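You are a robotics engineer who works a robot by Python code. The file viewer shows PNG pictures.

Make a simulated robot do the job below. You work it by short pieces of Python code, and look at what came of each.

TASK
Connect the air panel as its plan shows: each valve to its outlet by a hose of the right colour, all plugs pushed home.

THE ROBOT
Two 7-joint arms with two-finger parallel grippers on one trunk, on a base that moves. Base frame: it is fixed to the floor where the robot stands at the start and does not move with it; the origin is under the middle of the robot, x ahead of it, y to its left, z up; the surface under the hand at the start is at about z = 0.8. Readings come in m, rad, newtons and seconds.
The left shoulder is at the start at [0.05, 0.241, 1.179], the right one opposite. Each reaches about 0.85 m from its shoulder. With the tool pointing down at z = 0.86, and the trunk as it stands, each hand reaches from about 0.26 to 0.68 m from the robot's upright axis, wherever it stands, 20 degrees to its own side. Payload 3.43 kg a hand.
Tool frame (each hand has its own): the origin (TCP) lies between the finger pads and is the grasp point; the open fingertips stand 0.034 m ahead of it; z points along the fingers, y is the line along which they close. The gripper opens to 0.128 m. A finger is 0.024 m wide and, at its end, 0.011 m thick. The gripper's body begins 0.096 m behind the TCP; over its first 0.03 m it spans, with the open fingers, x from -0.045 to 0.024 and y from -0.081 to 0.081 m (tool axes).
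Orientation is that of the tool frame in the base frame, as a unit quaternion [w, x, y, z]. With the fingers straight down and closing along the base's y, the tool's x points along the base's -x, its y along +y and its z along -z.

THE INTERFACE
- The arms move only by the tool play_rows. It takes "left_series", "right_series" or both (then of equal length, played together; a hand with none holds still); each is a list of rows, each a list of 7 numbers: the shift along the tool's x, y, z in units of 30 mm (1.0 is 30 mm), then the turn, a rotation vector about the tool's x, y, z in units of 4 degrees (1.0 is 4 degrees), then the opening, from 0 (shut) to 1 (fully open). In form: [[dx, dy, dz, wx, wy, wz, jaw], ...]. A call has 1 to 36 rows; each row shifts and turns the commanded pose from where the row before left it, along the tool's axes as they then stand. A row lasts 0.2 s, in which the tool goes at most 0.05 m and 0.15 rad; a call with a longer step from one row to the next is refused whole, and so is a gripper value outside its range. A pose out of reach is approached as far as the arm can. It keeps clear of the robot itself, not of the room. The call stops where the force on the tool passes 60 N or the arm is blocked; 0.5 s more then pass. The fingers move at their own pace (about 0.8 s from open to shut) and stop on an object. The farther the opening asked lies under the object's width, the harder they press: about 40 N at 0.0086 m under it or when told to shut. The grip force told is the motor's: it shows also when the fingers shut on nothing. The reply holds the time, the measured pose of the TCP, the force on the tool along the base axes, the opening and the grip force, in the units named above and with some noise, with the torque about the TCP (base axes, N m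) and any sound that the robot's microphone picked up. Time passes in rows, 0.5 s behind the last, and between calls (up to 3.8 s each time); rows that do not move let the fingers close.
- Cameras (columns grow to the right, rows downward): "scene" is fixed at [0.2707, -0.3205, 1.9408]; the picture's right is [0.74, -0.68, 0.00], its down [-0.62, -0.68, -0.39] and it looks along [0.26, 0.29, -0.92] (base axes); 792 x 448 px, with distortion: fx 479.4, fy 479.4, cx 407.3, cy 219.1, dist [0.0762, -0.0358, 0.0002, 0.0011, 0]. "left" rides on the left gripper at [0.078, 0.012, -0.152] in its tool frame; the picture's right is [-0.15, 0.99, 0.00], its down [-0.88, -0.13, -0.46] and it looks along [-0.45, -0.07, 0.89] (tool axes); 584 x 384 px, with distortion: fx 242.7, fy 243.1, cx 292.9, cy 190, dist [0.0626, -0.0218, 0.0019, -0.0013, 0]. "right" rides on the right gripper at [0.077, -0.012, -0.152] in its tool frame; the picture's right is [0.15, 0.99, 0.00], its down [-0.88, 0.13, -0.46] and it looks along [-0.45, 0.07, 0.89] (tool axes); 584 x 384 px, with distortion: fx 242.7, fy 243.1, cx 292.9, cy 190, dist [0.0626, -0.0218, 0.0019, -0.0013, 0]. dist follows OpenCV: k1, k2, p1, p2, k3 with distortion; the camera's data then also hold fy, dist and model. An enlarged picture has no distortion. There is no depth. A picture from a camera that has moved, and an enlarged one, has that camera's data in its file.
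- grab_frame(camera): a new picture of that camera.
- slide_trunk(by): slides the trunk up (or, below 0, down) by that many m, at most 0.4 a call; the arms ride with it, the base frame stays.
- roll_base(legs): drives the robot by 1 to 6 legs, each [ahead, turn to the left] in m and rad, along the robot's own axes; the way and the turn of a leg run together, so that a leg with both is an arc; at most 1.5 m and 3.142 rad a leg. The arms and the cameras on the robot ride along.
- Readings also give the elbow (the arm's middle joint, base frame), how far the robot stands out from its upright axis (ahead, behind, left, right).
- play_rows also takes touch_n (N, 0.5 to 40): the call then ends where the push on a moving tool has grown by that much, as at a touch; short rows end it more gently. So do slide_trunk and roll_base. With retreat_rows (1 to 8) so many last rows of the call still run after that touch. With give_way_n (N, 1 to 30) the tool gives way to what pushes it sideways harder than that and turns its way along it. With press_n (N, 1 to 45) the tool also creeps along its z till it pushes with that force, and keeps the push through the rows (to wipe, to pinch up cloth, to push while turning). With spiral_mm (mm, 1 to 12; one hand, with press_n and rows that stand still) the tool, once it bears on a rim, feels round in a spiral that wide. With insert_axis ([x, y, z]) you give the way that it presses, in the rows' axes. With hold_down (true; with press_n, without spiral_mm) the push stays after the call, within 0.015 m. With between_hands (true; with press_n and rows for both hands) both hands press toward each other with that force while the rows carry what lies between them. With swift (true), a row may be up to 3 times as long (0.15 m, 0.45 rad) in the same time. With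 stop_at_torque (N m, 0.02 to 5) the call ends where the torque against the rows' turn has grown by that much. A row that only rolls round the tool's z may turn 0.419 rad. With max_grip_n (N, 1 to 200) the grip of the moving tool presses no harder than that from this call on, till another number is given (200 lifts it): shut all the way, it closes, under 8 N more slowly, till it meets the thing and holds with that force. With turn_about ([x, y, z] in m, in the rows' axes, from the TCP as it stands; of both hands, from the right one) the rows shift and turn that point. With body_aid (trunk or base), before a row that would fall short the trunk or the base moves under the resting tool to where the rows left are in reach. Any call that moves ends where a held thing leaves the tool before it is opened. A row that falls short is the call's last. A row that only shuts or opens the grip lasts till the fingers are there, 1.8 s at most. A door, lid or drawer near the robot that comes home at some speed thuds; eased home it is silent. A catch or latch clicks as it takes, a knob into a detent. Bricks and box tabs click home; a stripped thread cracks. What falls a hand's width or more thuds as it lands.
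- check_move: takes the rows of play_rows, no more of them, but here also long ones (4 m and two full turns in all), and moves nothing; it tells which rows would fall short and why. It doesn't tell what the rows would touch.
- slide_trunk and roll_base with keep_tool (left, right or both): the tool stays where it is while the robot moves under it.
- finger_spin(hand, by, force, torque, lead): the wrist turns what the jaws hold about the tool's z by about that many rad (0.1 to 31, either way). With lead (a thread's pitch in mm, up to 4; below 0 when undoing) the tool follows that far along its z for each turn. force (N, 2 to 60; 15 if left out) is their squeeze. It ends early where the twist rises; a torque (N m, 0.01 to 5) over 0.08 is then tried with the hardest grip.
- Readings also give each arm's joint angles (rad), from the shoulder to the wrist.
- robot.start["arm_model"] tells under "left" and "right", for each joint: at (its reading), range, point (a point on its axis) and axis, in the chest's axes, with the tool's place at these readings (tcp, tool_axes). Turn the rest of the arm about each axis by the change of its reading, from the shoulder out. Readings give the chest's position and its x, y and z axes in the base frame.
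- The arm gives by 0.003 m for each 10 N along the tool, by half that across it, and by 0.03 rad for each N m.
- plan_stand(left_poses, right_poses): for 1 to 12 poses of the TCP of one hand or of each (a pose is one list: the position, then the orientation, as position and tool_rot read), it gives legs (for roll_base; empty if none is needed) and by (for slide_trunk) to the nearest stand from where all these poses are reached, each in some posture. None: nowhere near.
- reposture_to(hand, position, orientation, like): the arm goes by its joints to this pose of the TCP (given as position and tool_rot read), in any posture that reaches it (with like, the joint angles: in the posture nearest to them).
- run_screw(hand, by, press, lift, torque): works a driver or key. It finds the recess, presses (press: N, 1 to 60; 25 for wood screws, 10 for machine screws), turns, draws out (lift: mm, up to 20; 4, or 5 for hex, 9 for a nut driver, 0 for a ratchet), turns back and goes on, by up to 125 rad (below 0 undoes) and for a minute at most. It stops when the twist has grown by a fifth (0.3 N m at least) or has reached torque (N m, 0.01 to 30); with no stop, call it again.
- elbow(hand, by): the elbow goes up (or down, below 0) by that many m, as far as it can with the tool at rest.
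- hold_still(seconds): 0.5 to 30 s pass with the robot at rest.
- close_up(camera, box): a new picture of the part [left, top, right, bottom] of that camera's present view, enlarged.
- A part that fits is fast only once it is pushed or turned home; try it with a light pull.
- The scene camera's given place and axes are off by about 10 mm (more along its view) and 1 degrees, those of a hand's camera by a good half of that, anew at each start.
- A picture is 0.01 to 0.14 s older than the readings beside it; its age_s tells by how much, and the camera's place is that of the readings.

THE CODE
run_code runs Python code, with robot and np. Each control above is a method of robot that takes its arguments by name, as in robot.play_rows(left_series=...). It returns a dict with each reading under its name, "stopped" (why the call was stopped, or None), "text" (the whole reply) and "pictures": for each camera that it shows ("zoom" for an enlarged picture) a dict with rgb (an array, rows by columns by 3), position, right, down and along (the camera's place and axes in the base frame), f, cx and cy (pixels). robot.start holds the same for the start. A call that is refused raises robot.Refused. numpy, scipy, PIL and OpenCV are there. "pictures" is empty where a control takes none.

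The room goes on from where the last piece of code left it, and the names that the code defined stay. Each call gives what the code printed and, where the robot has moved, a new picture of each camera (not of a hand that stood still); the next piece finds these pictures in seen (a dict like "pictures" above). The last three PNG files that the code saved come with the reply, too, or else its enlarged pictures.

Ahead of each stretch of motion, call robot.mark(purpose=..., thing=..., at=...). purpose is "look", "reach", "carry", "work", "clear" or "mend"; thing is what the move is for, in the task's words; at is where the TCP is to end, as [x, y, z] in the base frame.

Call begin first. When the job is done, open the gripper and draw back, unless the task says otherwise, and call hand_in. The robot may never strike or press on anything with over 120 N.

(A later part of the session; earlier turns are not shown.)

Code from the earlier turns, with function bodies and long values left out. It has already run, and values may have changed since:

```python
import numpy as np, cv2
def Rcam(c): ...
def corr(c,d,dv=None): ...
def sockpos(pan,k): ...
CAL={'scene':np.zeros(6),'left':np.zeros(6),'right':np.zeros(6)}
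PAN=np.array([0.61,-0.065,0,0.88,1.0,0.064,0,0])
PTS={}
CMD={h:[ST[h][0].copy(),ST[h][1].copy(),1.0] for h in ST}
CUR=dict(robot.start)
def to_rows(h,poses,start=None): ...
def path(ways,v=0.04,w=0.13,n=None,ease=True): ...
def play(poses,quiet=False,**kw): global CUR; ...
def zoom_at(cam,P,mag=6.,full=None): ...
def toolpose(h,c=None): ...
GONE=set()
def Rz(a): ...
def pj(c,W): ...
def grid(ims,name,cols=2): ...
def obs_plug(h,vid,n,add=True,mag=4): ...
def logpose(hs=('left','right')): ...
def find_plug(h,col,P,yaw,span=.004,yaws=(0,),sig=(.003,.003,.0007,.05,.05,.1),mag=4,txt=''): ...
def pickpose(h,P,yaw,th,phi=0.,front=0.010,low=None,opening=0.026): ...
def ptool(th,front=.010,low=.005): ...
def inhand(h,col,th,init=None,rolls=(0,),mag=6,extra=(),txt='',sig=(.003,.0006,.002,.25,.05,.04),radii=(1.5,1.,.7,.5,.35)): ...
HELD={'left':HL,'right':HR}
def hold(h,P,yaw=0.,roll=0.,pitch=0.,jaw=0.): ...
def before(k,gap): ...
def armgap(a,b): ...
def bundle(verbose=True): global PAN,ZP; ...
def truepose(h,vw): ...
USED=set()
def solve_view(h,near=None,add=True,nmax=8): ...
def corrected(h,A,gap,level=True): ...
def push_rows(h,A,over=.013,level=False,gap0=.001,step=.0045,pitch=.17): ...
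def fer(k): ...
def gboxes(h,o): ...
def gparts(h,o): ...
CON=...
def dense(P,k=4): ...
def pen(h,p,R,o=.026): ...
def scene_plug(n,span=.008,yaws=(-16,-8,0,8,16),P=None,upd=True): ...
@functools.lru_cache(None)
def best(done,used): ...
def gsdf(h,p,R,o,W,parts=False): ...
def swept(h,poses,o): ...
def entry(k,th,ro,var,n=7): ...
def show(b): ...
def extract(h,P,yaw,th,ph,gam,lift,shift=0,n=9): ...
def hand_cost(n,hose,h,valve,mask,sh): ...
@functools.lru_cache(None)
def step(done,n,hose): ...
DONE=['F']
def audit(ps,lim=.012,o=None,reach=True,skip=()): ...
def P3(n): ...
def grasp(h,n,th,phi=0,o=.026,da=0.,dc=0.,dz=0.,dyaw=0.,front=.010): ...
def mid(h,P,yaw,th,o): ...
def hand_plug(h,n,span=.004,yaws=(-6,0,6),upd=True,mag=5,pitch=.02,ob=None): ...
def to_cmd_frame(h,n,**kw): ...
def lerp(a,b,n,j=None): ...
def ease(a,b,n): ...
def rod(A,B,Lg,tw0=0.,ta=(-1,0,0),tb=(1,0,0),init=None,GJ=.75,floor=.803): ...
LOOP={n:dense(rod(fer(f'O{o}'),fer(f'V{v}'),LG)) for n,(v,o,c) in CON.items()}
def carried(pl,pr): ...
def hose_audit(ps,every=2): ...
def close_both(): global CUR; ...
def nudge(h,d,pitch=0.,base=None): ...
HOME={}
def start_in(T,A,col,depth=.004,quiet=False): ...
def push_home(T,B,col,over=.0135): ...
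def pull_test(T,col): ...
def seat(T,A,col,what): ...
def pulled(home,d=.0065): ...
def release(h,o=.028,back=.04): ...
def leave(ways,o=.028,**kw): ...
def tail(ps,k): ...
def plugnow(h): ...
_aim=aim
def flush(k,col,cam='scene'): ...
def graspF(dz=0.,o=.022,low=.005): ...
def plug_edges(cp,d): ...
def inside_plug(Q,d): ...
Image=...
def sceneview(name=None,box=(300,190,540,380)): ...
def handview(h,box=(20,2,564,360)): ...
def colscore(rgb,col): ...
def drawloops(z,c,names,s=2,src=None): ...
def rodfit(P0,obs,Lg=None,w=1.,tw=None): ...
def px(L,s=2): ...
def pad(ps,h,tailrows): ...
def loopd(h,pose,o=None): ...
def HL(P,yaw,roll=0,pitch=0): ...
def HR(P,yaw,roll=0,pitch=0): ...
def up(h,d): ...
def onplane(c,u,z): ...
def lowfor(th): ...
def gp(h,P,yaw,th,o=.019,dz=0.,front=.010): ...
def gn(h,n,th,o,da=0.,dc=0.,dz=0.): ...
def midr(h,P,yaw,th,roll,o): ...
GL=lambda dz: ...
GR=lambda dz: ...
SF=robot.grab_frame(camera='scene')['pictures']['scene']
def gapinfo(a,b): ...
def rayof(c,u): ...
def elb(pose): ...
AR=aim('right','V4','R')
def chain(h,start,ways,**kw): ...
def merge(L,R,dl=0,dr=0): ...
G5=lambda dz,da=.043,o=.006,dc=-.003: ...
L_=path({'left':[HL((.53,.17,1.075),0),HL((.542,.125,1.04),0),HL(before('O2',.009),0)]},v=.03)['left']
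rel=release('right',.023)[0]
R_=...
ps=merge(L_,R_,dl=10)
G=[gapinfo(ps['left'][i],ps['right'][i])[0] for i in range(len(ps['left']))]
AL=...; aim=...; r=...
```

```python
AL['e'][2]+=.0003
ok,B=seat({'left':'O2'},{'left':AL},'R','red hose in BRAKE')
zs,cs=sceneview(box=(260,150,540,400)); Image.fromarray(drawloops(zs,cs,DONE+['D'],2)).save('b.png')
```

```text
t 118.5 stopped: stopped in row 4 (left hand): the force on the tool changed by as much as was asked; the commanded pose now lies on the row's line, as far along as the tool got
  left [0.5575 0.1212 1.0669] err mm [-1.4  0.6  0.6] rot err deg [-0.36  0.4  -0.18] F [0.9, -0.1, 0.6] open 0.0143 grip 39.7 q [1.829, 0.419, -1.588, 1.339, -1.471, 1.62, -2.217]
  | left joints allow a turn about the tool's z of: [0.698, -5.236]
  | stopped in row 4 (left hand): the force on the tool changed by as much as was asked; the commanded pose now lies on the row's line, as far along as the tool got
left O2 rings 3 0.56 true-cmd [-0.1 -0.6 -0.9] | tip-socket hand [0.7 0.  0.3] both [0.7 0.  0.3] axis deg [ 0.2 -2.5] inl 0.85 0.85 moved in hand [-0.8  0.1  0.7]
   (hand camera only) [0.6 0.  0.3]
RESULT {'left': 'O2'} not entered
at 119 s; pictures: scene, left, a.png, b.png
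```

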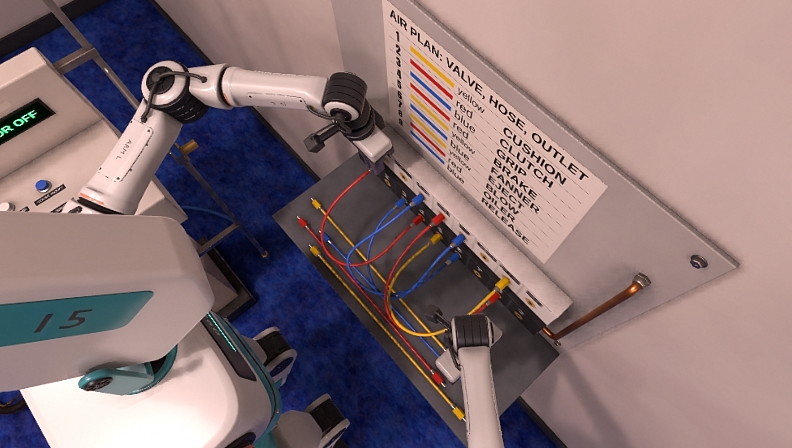

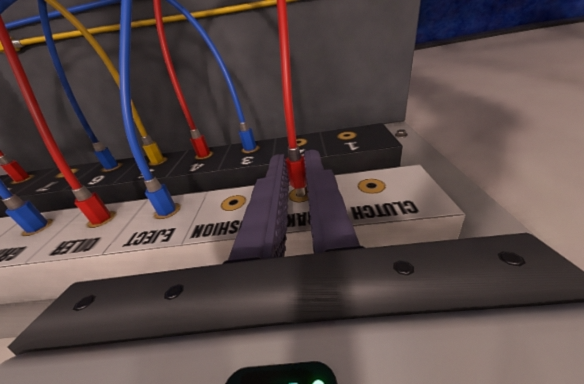

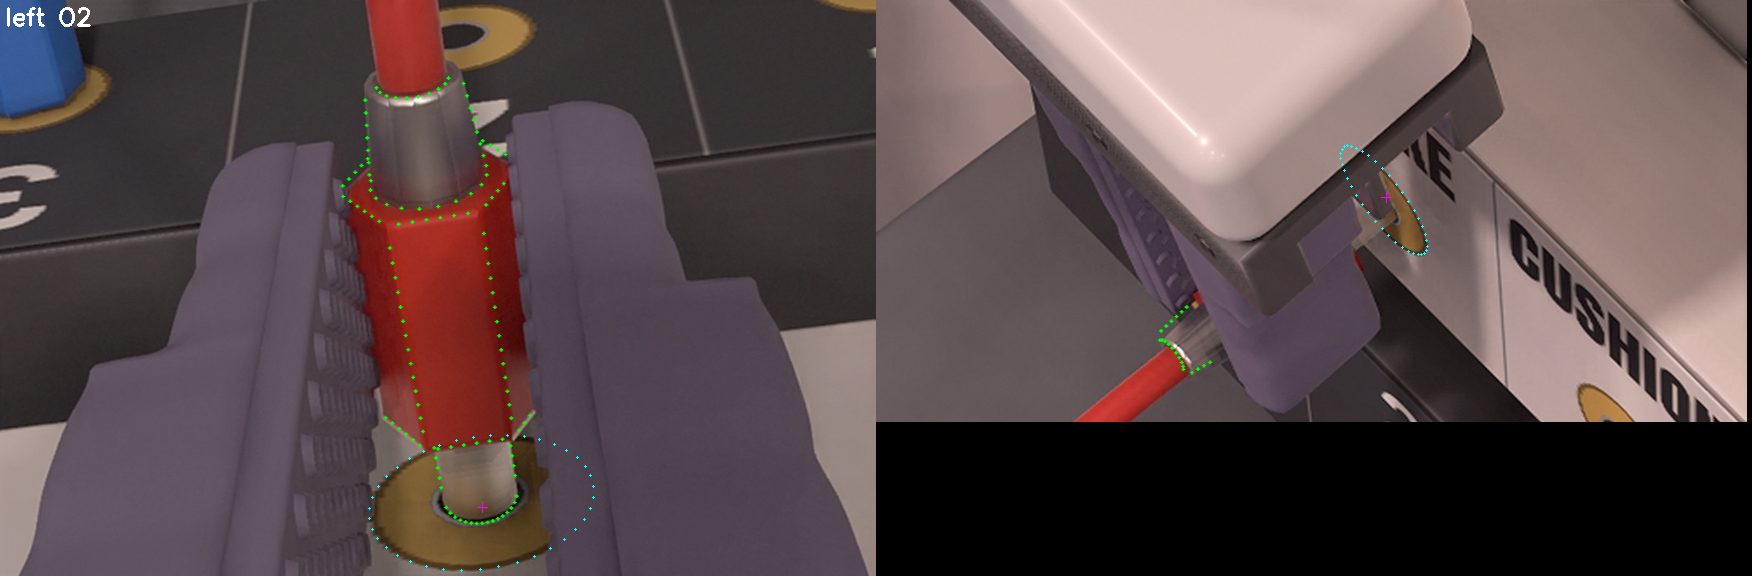

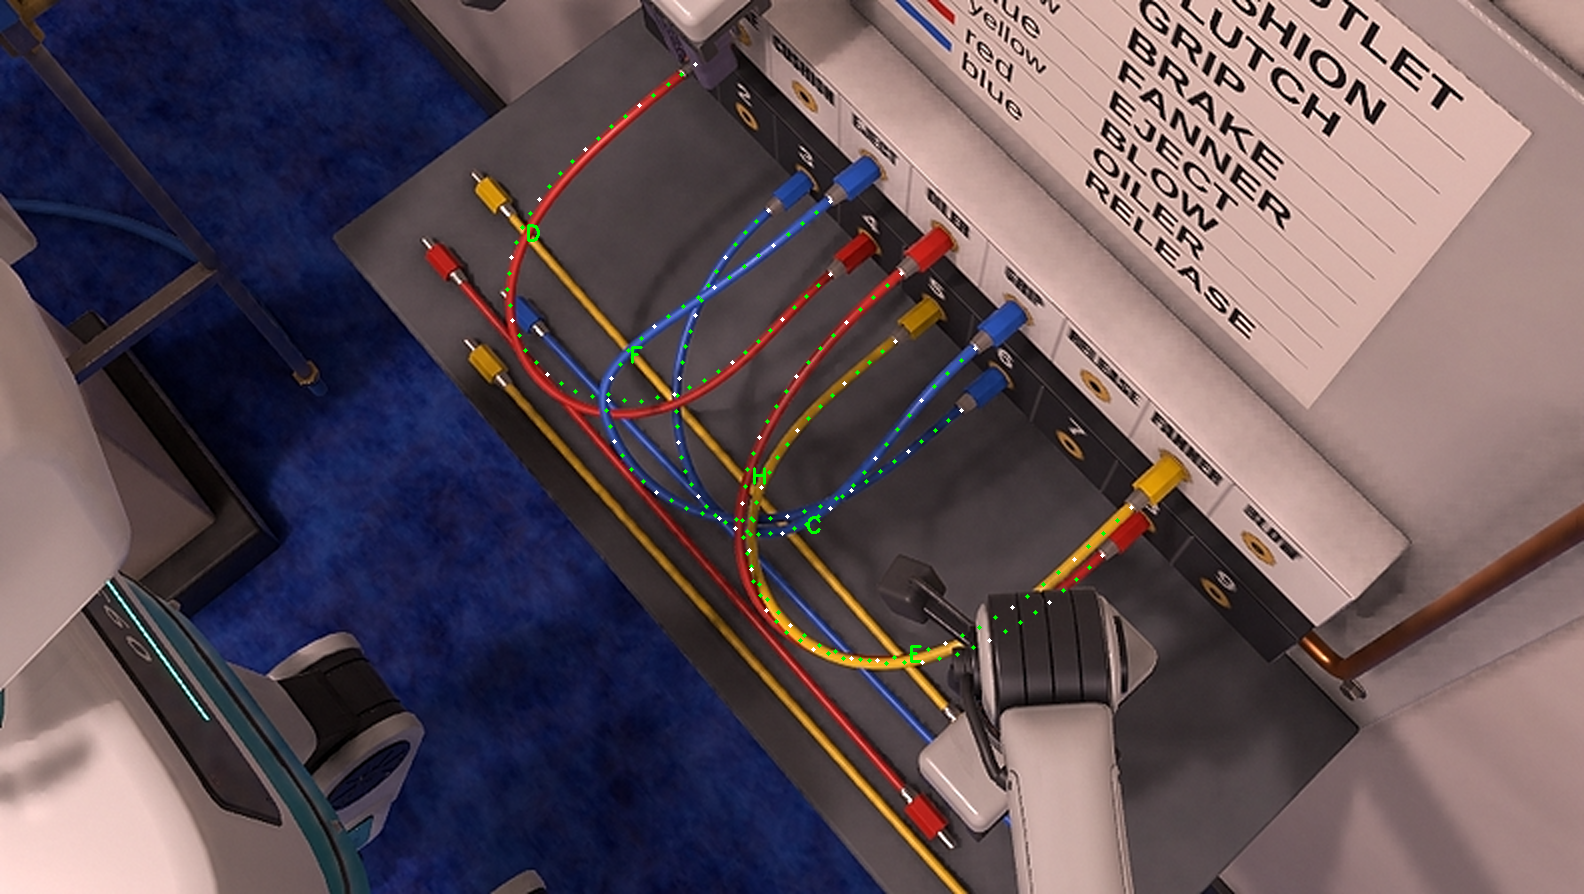

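```python
keep=HELD['left']; A2=_aim('left','O2','R',True); HELD['left']=keep
S=sockpos(PAN,'O2'); z=zoom_at('scene',S-[.012,0,0],14,SF); a=cv2.resize((255*(z['rgb']/255.)**.75).astype(np.uint8),None,fx=1.3,fy=1.3,interpolation=cv2.INTER_CUBIC)
z2=zoom_at('left',S,12); b=cv2.resize((255*(z2['rgb']/255.)**.75).astype(np.uint8),None,fx=1.5,fy=1.5,interpolation=cv2.INTER_CUBIC)
grid([a,b]+A2['ims'],'a.png',2); print(r['text'] if False else CUR['text'])
```

```text
left O2 rings 3 0.71 true-cmd [-0.  -0.6 -1.1] | tip-socket hand [ 0.9 -0.  -0. ] both [ 1.7 -0.  -1. ] axis deg [ 0.3 -1.8] inl 0.85 0.83 moved in hand [ 0.  -0.  -0.7]
time: 118.5
left_position: [0.5575, 0.1212, 1.0669]
left_tool_rot: [0.069, -0.002, 0.998, -0.003]
left_contact_force: [0.9, -0.1, 0.6]
left_torque: [0.01, -0.04, -0.02]
left_opening: 0.0143
left_grip_force: 39.7
left_joint angles: [1.829, 0.419, -1.588, 1.339, -1.471, 1.62, -2.217]
left_elbow: [0.3339, 0.348, 1.2554]
right_position: [0.4483, -0.2947, 0.89]
right_tool_rot: [0.036, 0.708, 0.705, -0.035]
right_contact_force: [-0.5, 0.7, 0.2]
right_torque: [0.06, 0.01, -0.03]
right_opening: 0.0062
right_grip_force: 0.0
right_joint angles: [1.749, 0.93, -1.983, 1.834, -1.602, 1.365, -0.675]
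right_elbow: [0.2463, -0.4779, 1.2083]
left joints allow a turn about the tool's z of: [0.698, -5.236]
trunk travel left (down, up): [-0.352, 0.049]
robot x, y, heading: [0.0005, -0.0012, 0.003]
stands out: [0.588, 0.28, 0.412, 0.549]
chest position: [0.0004, -0.0005, 1.1811]
chest axes: [[1.0, 0.0, 0.0], [0.0, 1.0, 0.0], [0.0, 0.0, 1.0]]
stopped in row 4 (left hand): the force on the tool changed by as much as was asked; the commanded pose now lies on the row's line, as far along as the tool got
at 119 s; pictures: none, as the robot has not moved
```

View a.png

```text
The path a.png is not an absolute path, it should start with `/`. Maybe you meant /a.png?
```

```python
grid([a,b]+A2['ims'],'c1.png',2); import os; print(os.getcwd())
```

```text
/workdir/runs/start0
at 119 s; pictures: none, as the robot has not moved
```

View /workdir/runs/start0/c1.png

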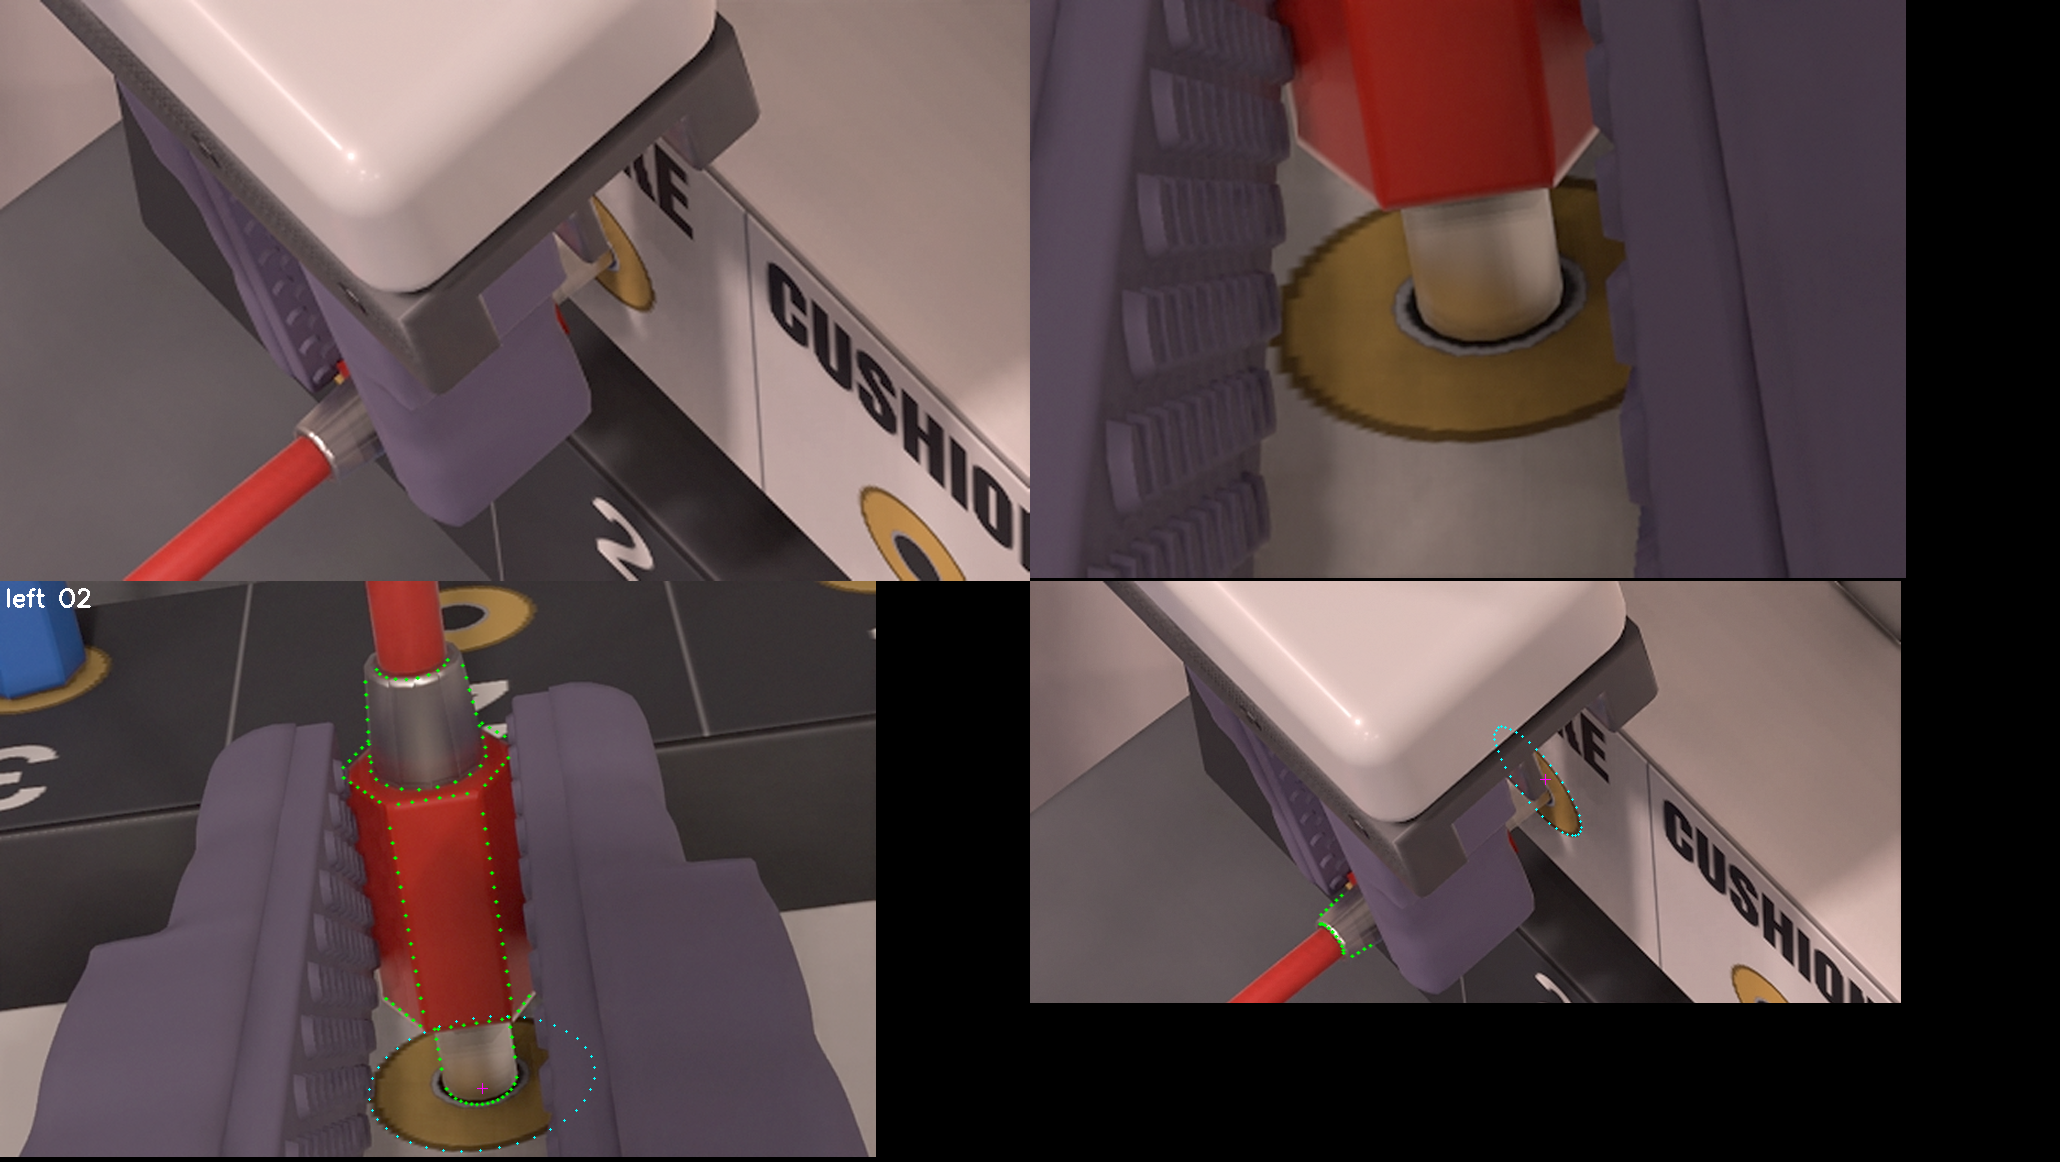

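```python
print(CMD['left'][0],HOME['left'][0])
CMD['left']=[np.r_[CMD['left'][0][0],HOME['left'][0][1:]],HOME['left'][1],0.]
T={'left':'O2'}; robot.mark(purpose='work',thing='red hose in BRAKE, push home',at=HOME['left'][0].tolist())
r=play({'left':[nudge('left',[.002,0,-.0002]),nudge('left',[.0045,0,-.0002])]},touch_n=13)
B={'left':aim('left','O2','R')}; grid(B['left']['ims'],'a.png')
if not r['stopped'] and B['left']['e'][0]>.0025:
    ok,snaps,B=push_home(T,B,'R'); print(ok,snaps)
    if snaps:
        robot.mark(purpose='work',thing='red hose in BRAKE, light pull',at=pulled(HOME['left'])[0].tolist())
        ok,B=pull_test(T,'R'); print('holds',ok)
    grid(B['left']['ims'],'a.png')
```

```text
[0.5575 0.1212 1.0669] [0.5679 0.1206 1.0663]
t 119.3 stopped: None
  left [0.5596 0.1199 1.0675] err mm [-2.4 -0.7  1.4] rot err deg [ 0.2   0.29 -0.02] F [-4.7, 1.9, 2.2] open 0.0143 grip 40.5 q [1.829, 0.405, -1.592, 1.318, -1.475, 1.625, -2.222]
  | left joints allow a turn about the tool's z of: [0.698, -5.236]
left O2 rings 3 0.36 true-cmd [-2.6 -0.4 -0.1] | tip-socket hand [ 2.9 -0.1  0.3] both [ 2.9 -0.1  0.3] axis deg [ 0.4 -1.8] inl 0.84 0.84 moved in hand [-0.5  0.1  0.5]
   (hand camera only) [ 2.9 -0.1  0.3]
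t 120.6 stopped: None
  left [0.5687 0.1221 1.0666] err mm [-13.4   1.5   0.8] rot err deg [ 0.11  2.38 -0.37] F [-25.4, 4.7, 3.3] open 0.0143 grip 40.2 q [1.819, 0.374, -1.593, 1.239, -1.475, 1.628, -2.274]
  | left joints allow a turn about the tool's z of: [0.698, -5.236]
  | heard: snap
left O2 rings 3 0.65 true-cmd [-13.6   0.    0.6] | tip-socket hand [12.6 -0.1  0.3] both [12.6 -0.1  0.3] axis deg [-0.1 -0.9] inl 0.84 0.84 moved in hand [ 0.2 -0.  -0.4]
   (hand camera only) [12.5 -0.1  0.3]
True 1
t 121.6 stopped: None
  left [0.5678 0.1216 1.067 ] err mm [4.8 1.  0.9] rot err deg [-0.26 -0.41  0.06] F [10.5, 0.3, 0.2] open 0.0143 grip 39.8 q [1.826, 0.405, -1.588, 1.307, -1.487, 1.613, -2.231]
  | left joints allow a turn about the tool's z of: [0.698, -5.236]
left O2 rings 3 0.37 true-cmd [ 4.4 -0.  -0.3] | tip-socket hand [12.4 -0.1  0. ] both [12.4 -0.1  0. ] axis deg [0.2 0.7] inl 0.89 0.89 moved in hand [ 0.5 -0.1 -0.8]
   (hand camera only) [12.4 -0.1  0.1]
holds True
at 122 s; pictures: scene, left, a.png
```

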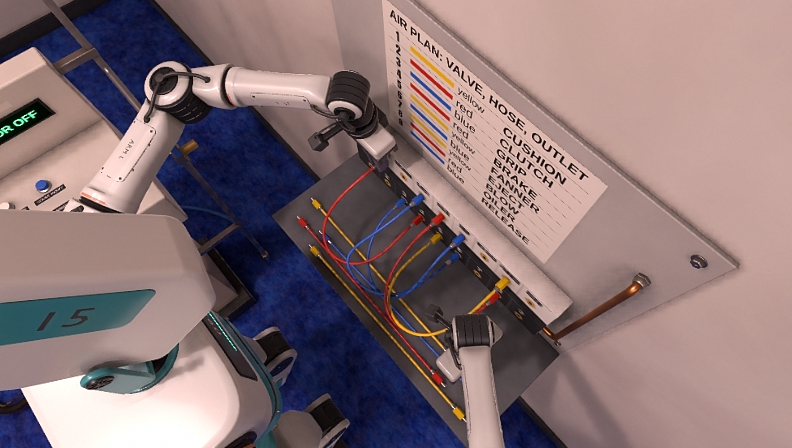

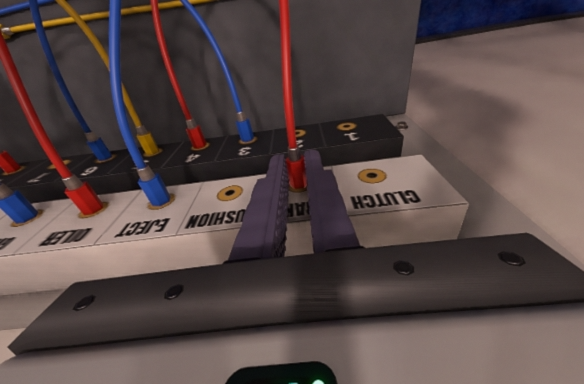

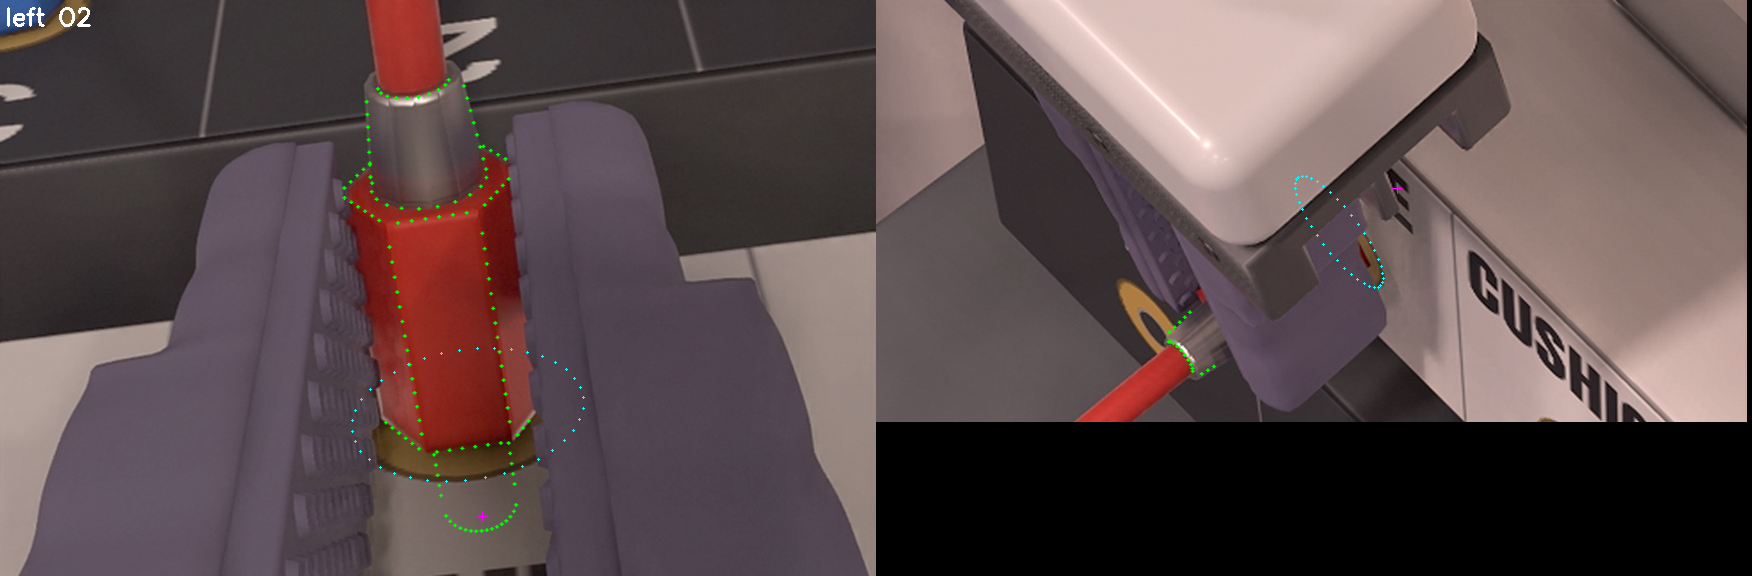

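```python
USED.update(['V4','O2']); DONE.append('D'); GONE.add('h1')
def start_in(T,A,col,depth=.004,quiet=False):
    ps={}
    for h in T:
        g=corrected(h,A[h],.002,level=np.abs(A[h]['axis'][1:]).max()>.02); ps[h]=[g,nudge(h,[.001,0,0],base=g),nudge(h,[.0015+depth/2,0,0],base=g),nudge(h,[.0025+depth,0,0],base=g)]
        HOME[h]=nudge(h,[.015,0,0],base=g)
    r=play(ps,touch_n=12)
    if r['stopped']:
        for h in T: CMD[h]=[np.r_[CMD[h][0][0],HOME[h][0][1:]],HOME[h][1],0.]
    B={h:aim(h,T[h],col) for h in T}
    ok=not r['stopped'] and all(B[h]['e'][0]>.0015 and np.abs(B[h]['e'][1:]).max()<.0016 for h in T)
    return ok,B
def ticks(im):
    for x in range(0,im.shape[1],100): cv2.putText(im,str(x),(x,14),0,.45,(255,255,0),1); cv2.line(im,(x,16),(x,24),(255,255,0),1)
    for y in range(100,im.shape[0],100): cv2.putText(im,str(y),(0,y),0,.45,(255,255,0),1); cv2.line(im,(30,y),(40,y),(255,255,0),1)
    return im
def ridge(z,c,W,col,r=10,step=3,skip=(3,3)):
    """centre-line points of that colour near the projected loop"""
    m=colscore(z['rgb'],col).astype(np.uint8); U=pj(c,W); Q=(W-c['position'])@Rcam(c); out=[]; H_,W_=m.shape
    for k in range(skip[0],len(W)-skip[1],step):
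        if Q[k,2]<.02: continue
        t=U[k+1]-U[k-1]; t/=np.linalg.norm(t); nrm=np.array([-t[1],t[0]]); wd=.0062*c['f']/Q[k,2]; rr=r*1e-3*c['f']/Q[k,2]+wd; s=np.arange(-rr,rr,.5); X=U[k]+s[:,None]*nrm
        ok=(X[:,0]>1)&(X[:,0]<W_-2)&(X[:,1]>1)&(X[:,1]<H_-2); v=np.zeros(len(s),int); v[ok]=m[np.round(X[ok,1]).astype(int),np.round(X[ok,0]).astype(int)]
        d=np.diff(np.r_[0,v,0]); runs=[(a,b-1) for a,b in zip(np.where(d==1)[0],np.where(d==-1)[0]) if a>0 and b<len(s) and ok[a-1] and ok[b] and .6*wd<(b-a)*.5<1.35*wd]
        if len(runs)==1: out.append((X[runs[0][0]]+X[runs[0][1]])/2)
    return np.array(out).reshape(-1,2)
def refit(n,views,r=(10,5),extra=()):
    for rr in r:
        obs=[(c,U,.002) for z,c in views for U in [ridge(z,c,LOOP[n],CON[n][2] if CON[n][2] in 'RYB' else CON[n][2][0].upper(),rr)] if len(U)]+list(extra)
        P,e=rodfit(LOOP[n][::4],obs); old=LOOP[n]; LOOP[n]=dense(P)
    print(n,[len(o[1]) for o in obs],'max res',round(e.max()*1e3,1),np.round(P[::2],3).tolist())
print(CON)
zs,cs=sceneview(box=(270,160,530,390)); zl,cl=handview('left'); zr,cr=handview('right')
for n in 'DE': refit(n,[(zs,cs),(zl,cl),(zr,cr)] if n=='E' else [(zs,cs),(zl,cl)])
refit('H',[(zs,cs),(zr,cr)],r=(5,))
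Image.fromarray(ticks(drawloops(zs,cs,DONE,2))).save('a.png'); grid([drawloops(zl,cl,DONE,1.4),drawloops(zr,cr,DONE,1.4)],'b.png',2)
```

```text
{'A': (1, 3, 'Y'), 'B': (2, 1, 'R'), 'C': (3, 6, 'B'), 'D': (4, 2, 'R'), 'E': (5, 8, 'Y'), 'F': (6, 4, 'B'), 'G': (7, 9, 'Y'), 'H': (8, 5, 'R'), 'I': (9, 7, 'B')}
D [23, 11] max res 0.5 [[0.555, 0.121, 1.036], [0.514, 0.122, 1.029], [0.476, 0.126, 1.014], [0.44, 0.126, 0.993], [0.409, 0.119, 0.967], [0.387, 0.099, 0.939], [0.383, 0.067, 0.914], [0.401, 0.032, 0.901], [0.434, 0.008, 0.903], [0.474, -0.001, 0.912], [0.514, -0.001, 0.922], [0.555, 0.001, 0.926]]
E [19, 6, 5] max res 1.1 [[0.555, -0.239, 1.036], [0.514, -0.238, 1.031], [0.474, -0.235, 1.019], [0.437, -0.225, 1.004], [0.407, -0.204, 0.984], [0.39, -0.173, 0.964], [0.389, -0.136, 0.946], [0.403, -0.1, 0.932], [0.433, -0.073, 0.923], [0.472, -0.06, 0.921], [0.514, -0.057, 0.924], [0.555, -0.059, 0.926]]
H [16, 8] max res 0.8 [[0.555, -0.059, 1.036], [0.514, -0.06, 1.031], [0.475, -0.064, 1.019], [0.438, -0.072, 1.002], [0.407, -0.089, 0.981], [0.386, -0.116, 0.957], [0.385, -0.151, 0.935], [0.404, -0.185, 0.921], [0.436, -0.211, 0.916], [0.474, -0.227, 0.918], [0.514, -0.236, 0.923], [0.555, -0.239, 0.926]]
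at 122 s; pictures: a.png, b.png
```

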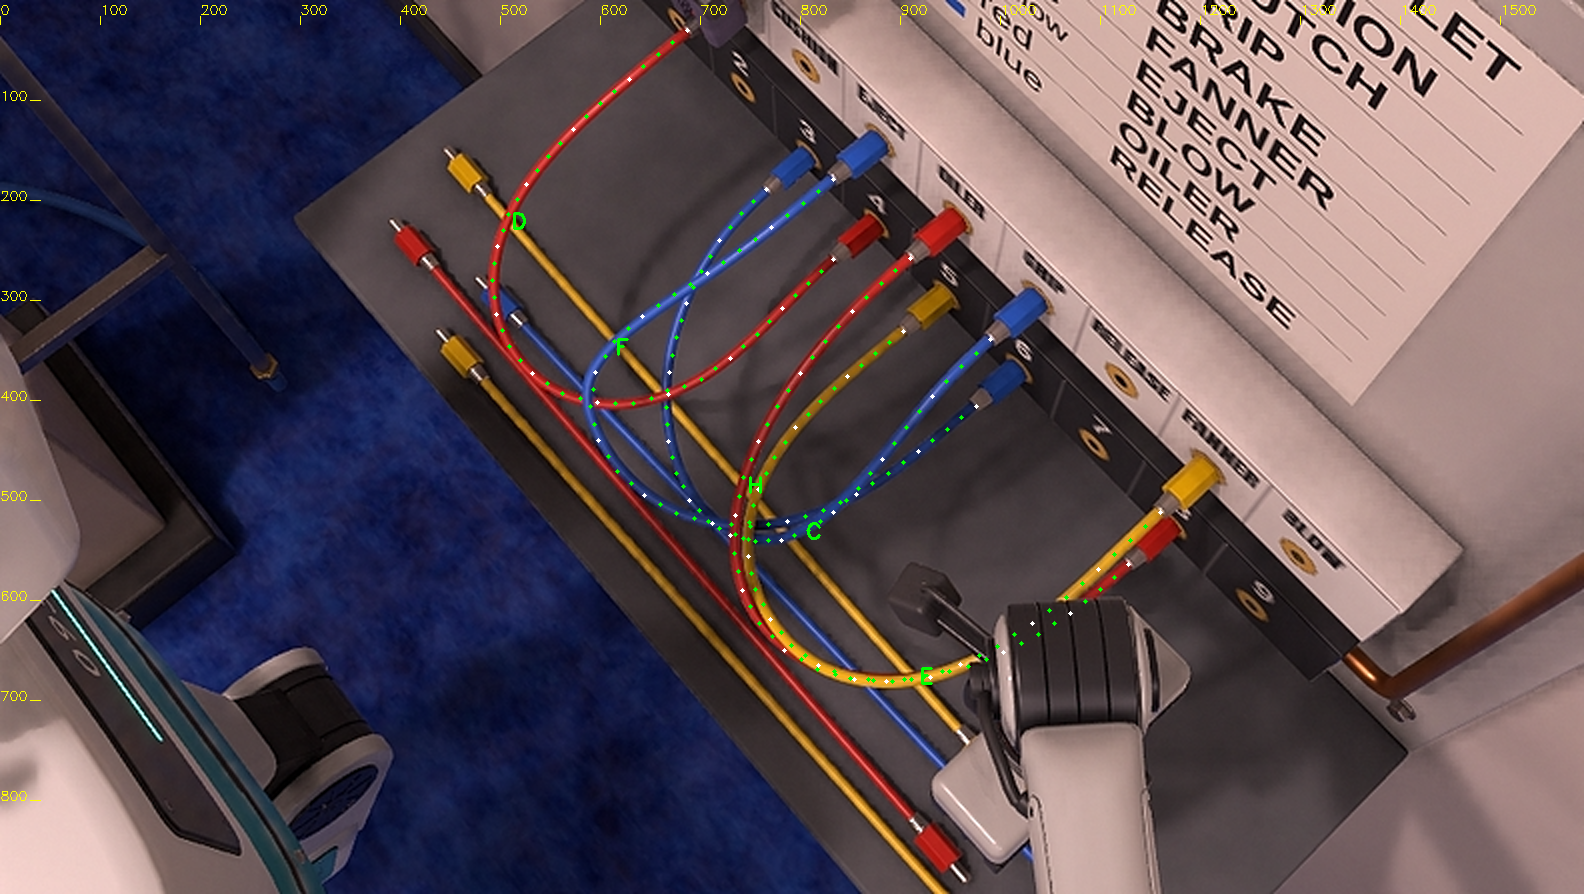

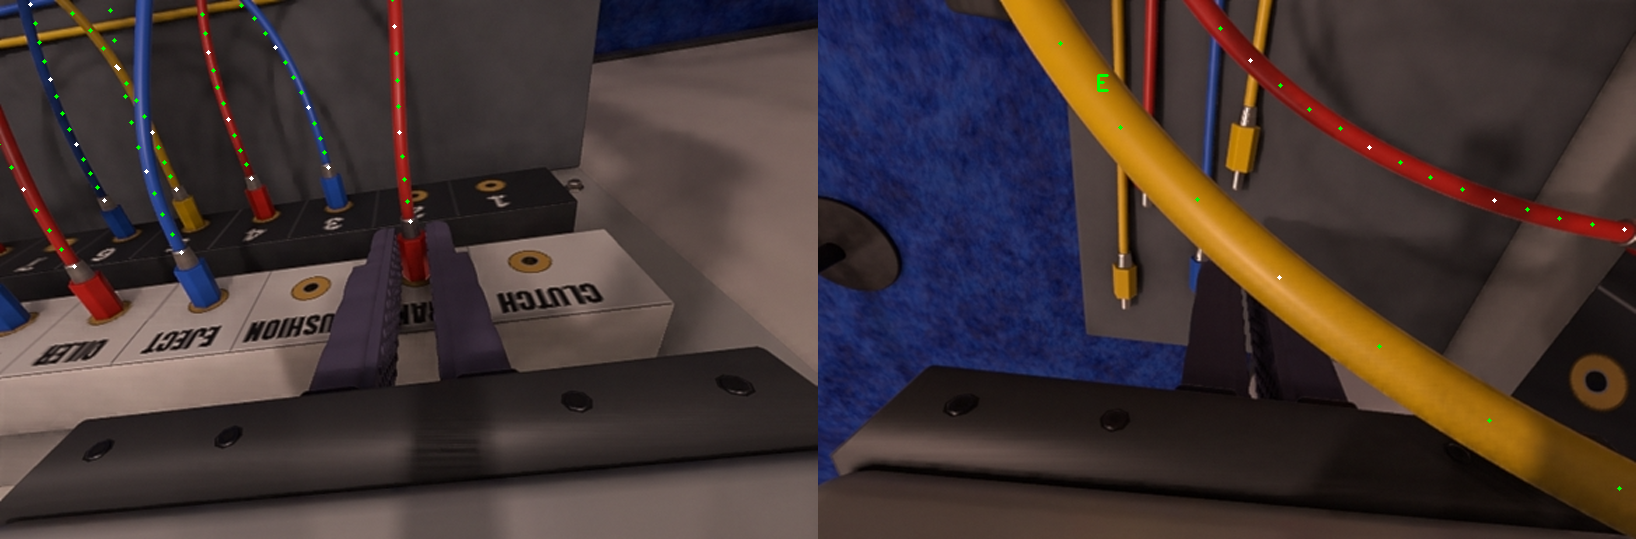

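```python
im=to_cmd_frame('right','h5R'); logpose(('right',)); print(PTS['h5R'])
zr,cr=handview('right',(180,40,420,200)); 
u=np.argwhere(colscore(zr['rgb'],'B')); P=np.array([onplane(cr,x[::-1],.804) for x in u[::7]]); P=P[(P[:,0]>.40)&(P[:,0]<.45)]
for y0 in(-.22,-.24,-.26,-.28): s=P[np.abs(P[:,1]-y0)<.005]; print(y0,len(s),s[:,0].mean().round(4) if len(s) else None)
L5=lambda dz: gn('left','h5L',22,.026,dz=dz)
for dz in(.12,.08,.05,.025,0): print(dz,elb(L5(dz)),loopd('left',L5(dz)),loopd('right',G5(dz)))
for da in(.03,.015,0): print('da',da,loopd('right',G5(0,da,.022,0)))
ps=leave({'left':[mid('left',(.535,.175,1.075),22,11,.027),mid('left',(.485,.235,1.02),62,18,.026),mid('left',(.452,.248,.95),86,22,.026),L5(.095),L5(.06)]},v=.045,w=.14)
audit(tail(ps,3),reach=False); print(robot.check_move(left_series=to_rows('left',ps['left']))['text']); print([(elb(p),loopd('left',p)) for p in ps['left']])
Image.fromarray(im).save('a.png')
```

```text
right h5R [ 0.4437 -0.2561  0.8084] moved [-0.1 -0.7  0.4] yaw -90.5 pitch 0.6 166 0.84
right cam-cmd [ 2.  -2.  -2.4] read-cmd [ 2.4 -3.3 -2.6] rot [0.21 0.11 0.15]
[ 0.4417 -0.2541]
-0.22 66 0.4219
-0.24 57 0.4228
-0.26 49 0.4234
-0.28 2 0.4254
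0.12 73 {} {'E': {'body': 26}}
0.08 74 {'D': {'body': 31, 'cam': 26, 'wrist': 24}} {'E': {'body': 15, 'wrist': 25}}
0.05 75 {'D': {'body': 26, 'cam': 9, 'stalk': 10, 'wrist': 13}} {'E': {'body': 14, 'cam': 21, 'stalk': 24, 'wrist': 9}}
0.025 76 {'D': {'body': 27, 'cam': 4, 'stalk': -7, 'wrist': 4}} {'E': {'body': 23, 'cam': 5, 'stalk': 1, 'wrist': 6}}
0 78 {'D': {'cam': 12, 'stalk': -4, 'wrist': -5}} {'E': {'cam': 0, 'stalk': -8, 'wrist': 3}, 'H': {'body': 21}}
da 0.03 {'E': {'body': 29, 'cam': 7, 'stalk': -10, 'wrist': -8}, 'H': {'f3': 26, 'body': 10}}
da 0.015 {'C': {'cam': 23}, 'E': {'body': 18, 'cam': 15, 'stalk': -1, 'wrist': -22}, 'H': {'f3': 12, 'body': 6}}
da 0 {'C': {'cam': 9}, 'E': {'body': 9, 'cam': 23, 'stalk': 11, 'wrist': -35}, 'H': {'f3': -2, 'body': 7}}
left 17 rows; room {} loops {}
hand gap 0.251 at 15
every row is in reach
[(144, {'D': {'f1': 0}}), (144, {'D': {'f1': 0}}), (144, {'D': {'f1': 17}}), (139, {}), (124, {}), (105, {}), (91, {}), (82, {}), (74, {}), (67, {}), (63, {}), (60, {}), (59, {}), (60, {}), (63, {}), (66, {}), (68, {}), (72, {}), (74, {'D': {'body': 30, 'cam': 22, 'stalk': 31, 'wrist': 23}}), (74, {'D': {'body': 27, 'cam': 12, 'stalk': 18, 'wrist': 17}})]
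at 122 s; pictures: scene, a.png
```

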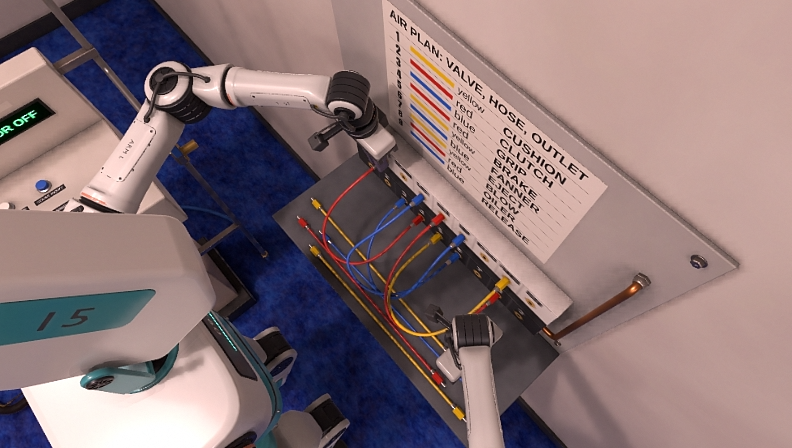

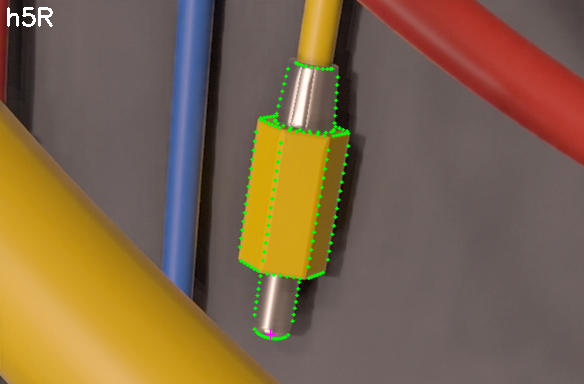

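```python
R_=ease(tuple(CMD['right']),G5(.0022,.042,.006,-.0035),4); g=G5(.0022,.042,.0215,0.); R_+=[g,g]
L_=ps['left']; ps=merge(L_,R_,dr=len(L_)-len(R_))
robot.mark(purpose='reach',thing='yellow hose for valve 1 to CUSHION',at=L5(0)[0].tolist())
r=play(ps); print([l for l in r['text'].split('\n') if 'heard' in l],r['left_elbow'])
ims=[to_cmd_frame('left','h5L'),to_cmd_frame('right','h5R')]; logpose(); print(PTS['h5L'],PTS['h5R'])
zl,cl=handview('left'); zr,cr=handview('right')
grid(ims+[drawloops(zl,cl,DONE,1),drawloops(zr,cr,DONE,1)],'a.png',2)
zs,cs=sceneview(box=(270,160,530,390)); Image.fromarray(drawloops(zs,cs,DONE,1.5)).save('b.png')
```

```text
t 125.9 stopped: None
  left [0.4472 0.2303 0.898 ] err mm [-0.5  0.5  0. ] rot err deg [0.1  0.14 0.13] F [0.4, 0.2, 0.1] open 0.0271 grip 0.1 q [1.677, 0.595, -1.901, 1.785, -1.688, 1.646, -0.391]
  right [ 0.4416 -0.2942  0.837 ] err mm [ 0.2 -3.6 -2.2] rot err deg [0.25 0.07 0.25] F [-0.5, 0.0, -0.2] open 0.0212 grip 0.0 q [1.646, 0.906, -2.012, 1.81, -1.684, 1.271, -0.642]
  | left joints allow a turn about the tool's z of: [2.618, -3.316]
  | right joints allow a turn about the tool's z of: [3.665, -2.269]
[] [0.3161, 0.3968, 1.2002]
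left h5L [0.4488 0.2427 0.8074] moved [ 0.9 -0.9 -0.6] yaw 96.5 pitch 0.7 58 0.57
right h5R [ 0.4441 -0.2547  0.8077] moved [ 2.4 -0.5 -0.2] yaw -90.3 pitch 0.3 166 0.84
left cam-cmd [-1.6  0.9 -0.7] read-cmd [-0.5  0.5  0. ] rot [0.11 0.17 0.16]
right cam-cmd [ 2.1 -0.9 -2.9] read-cmd [ 0.2 -3.6 -2.2] rot [0.23 0.01 0.36]
[0.4494 0.2428] [ 0.442  -0.2538]
at 126 s; pictures: scene, right, left, a.png, b.png
```

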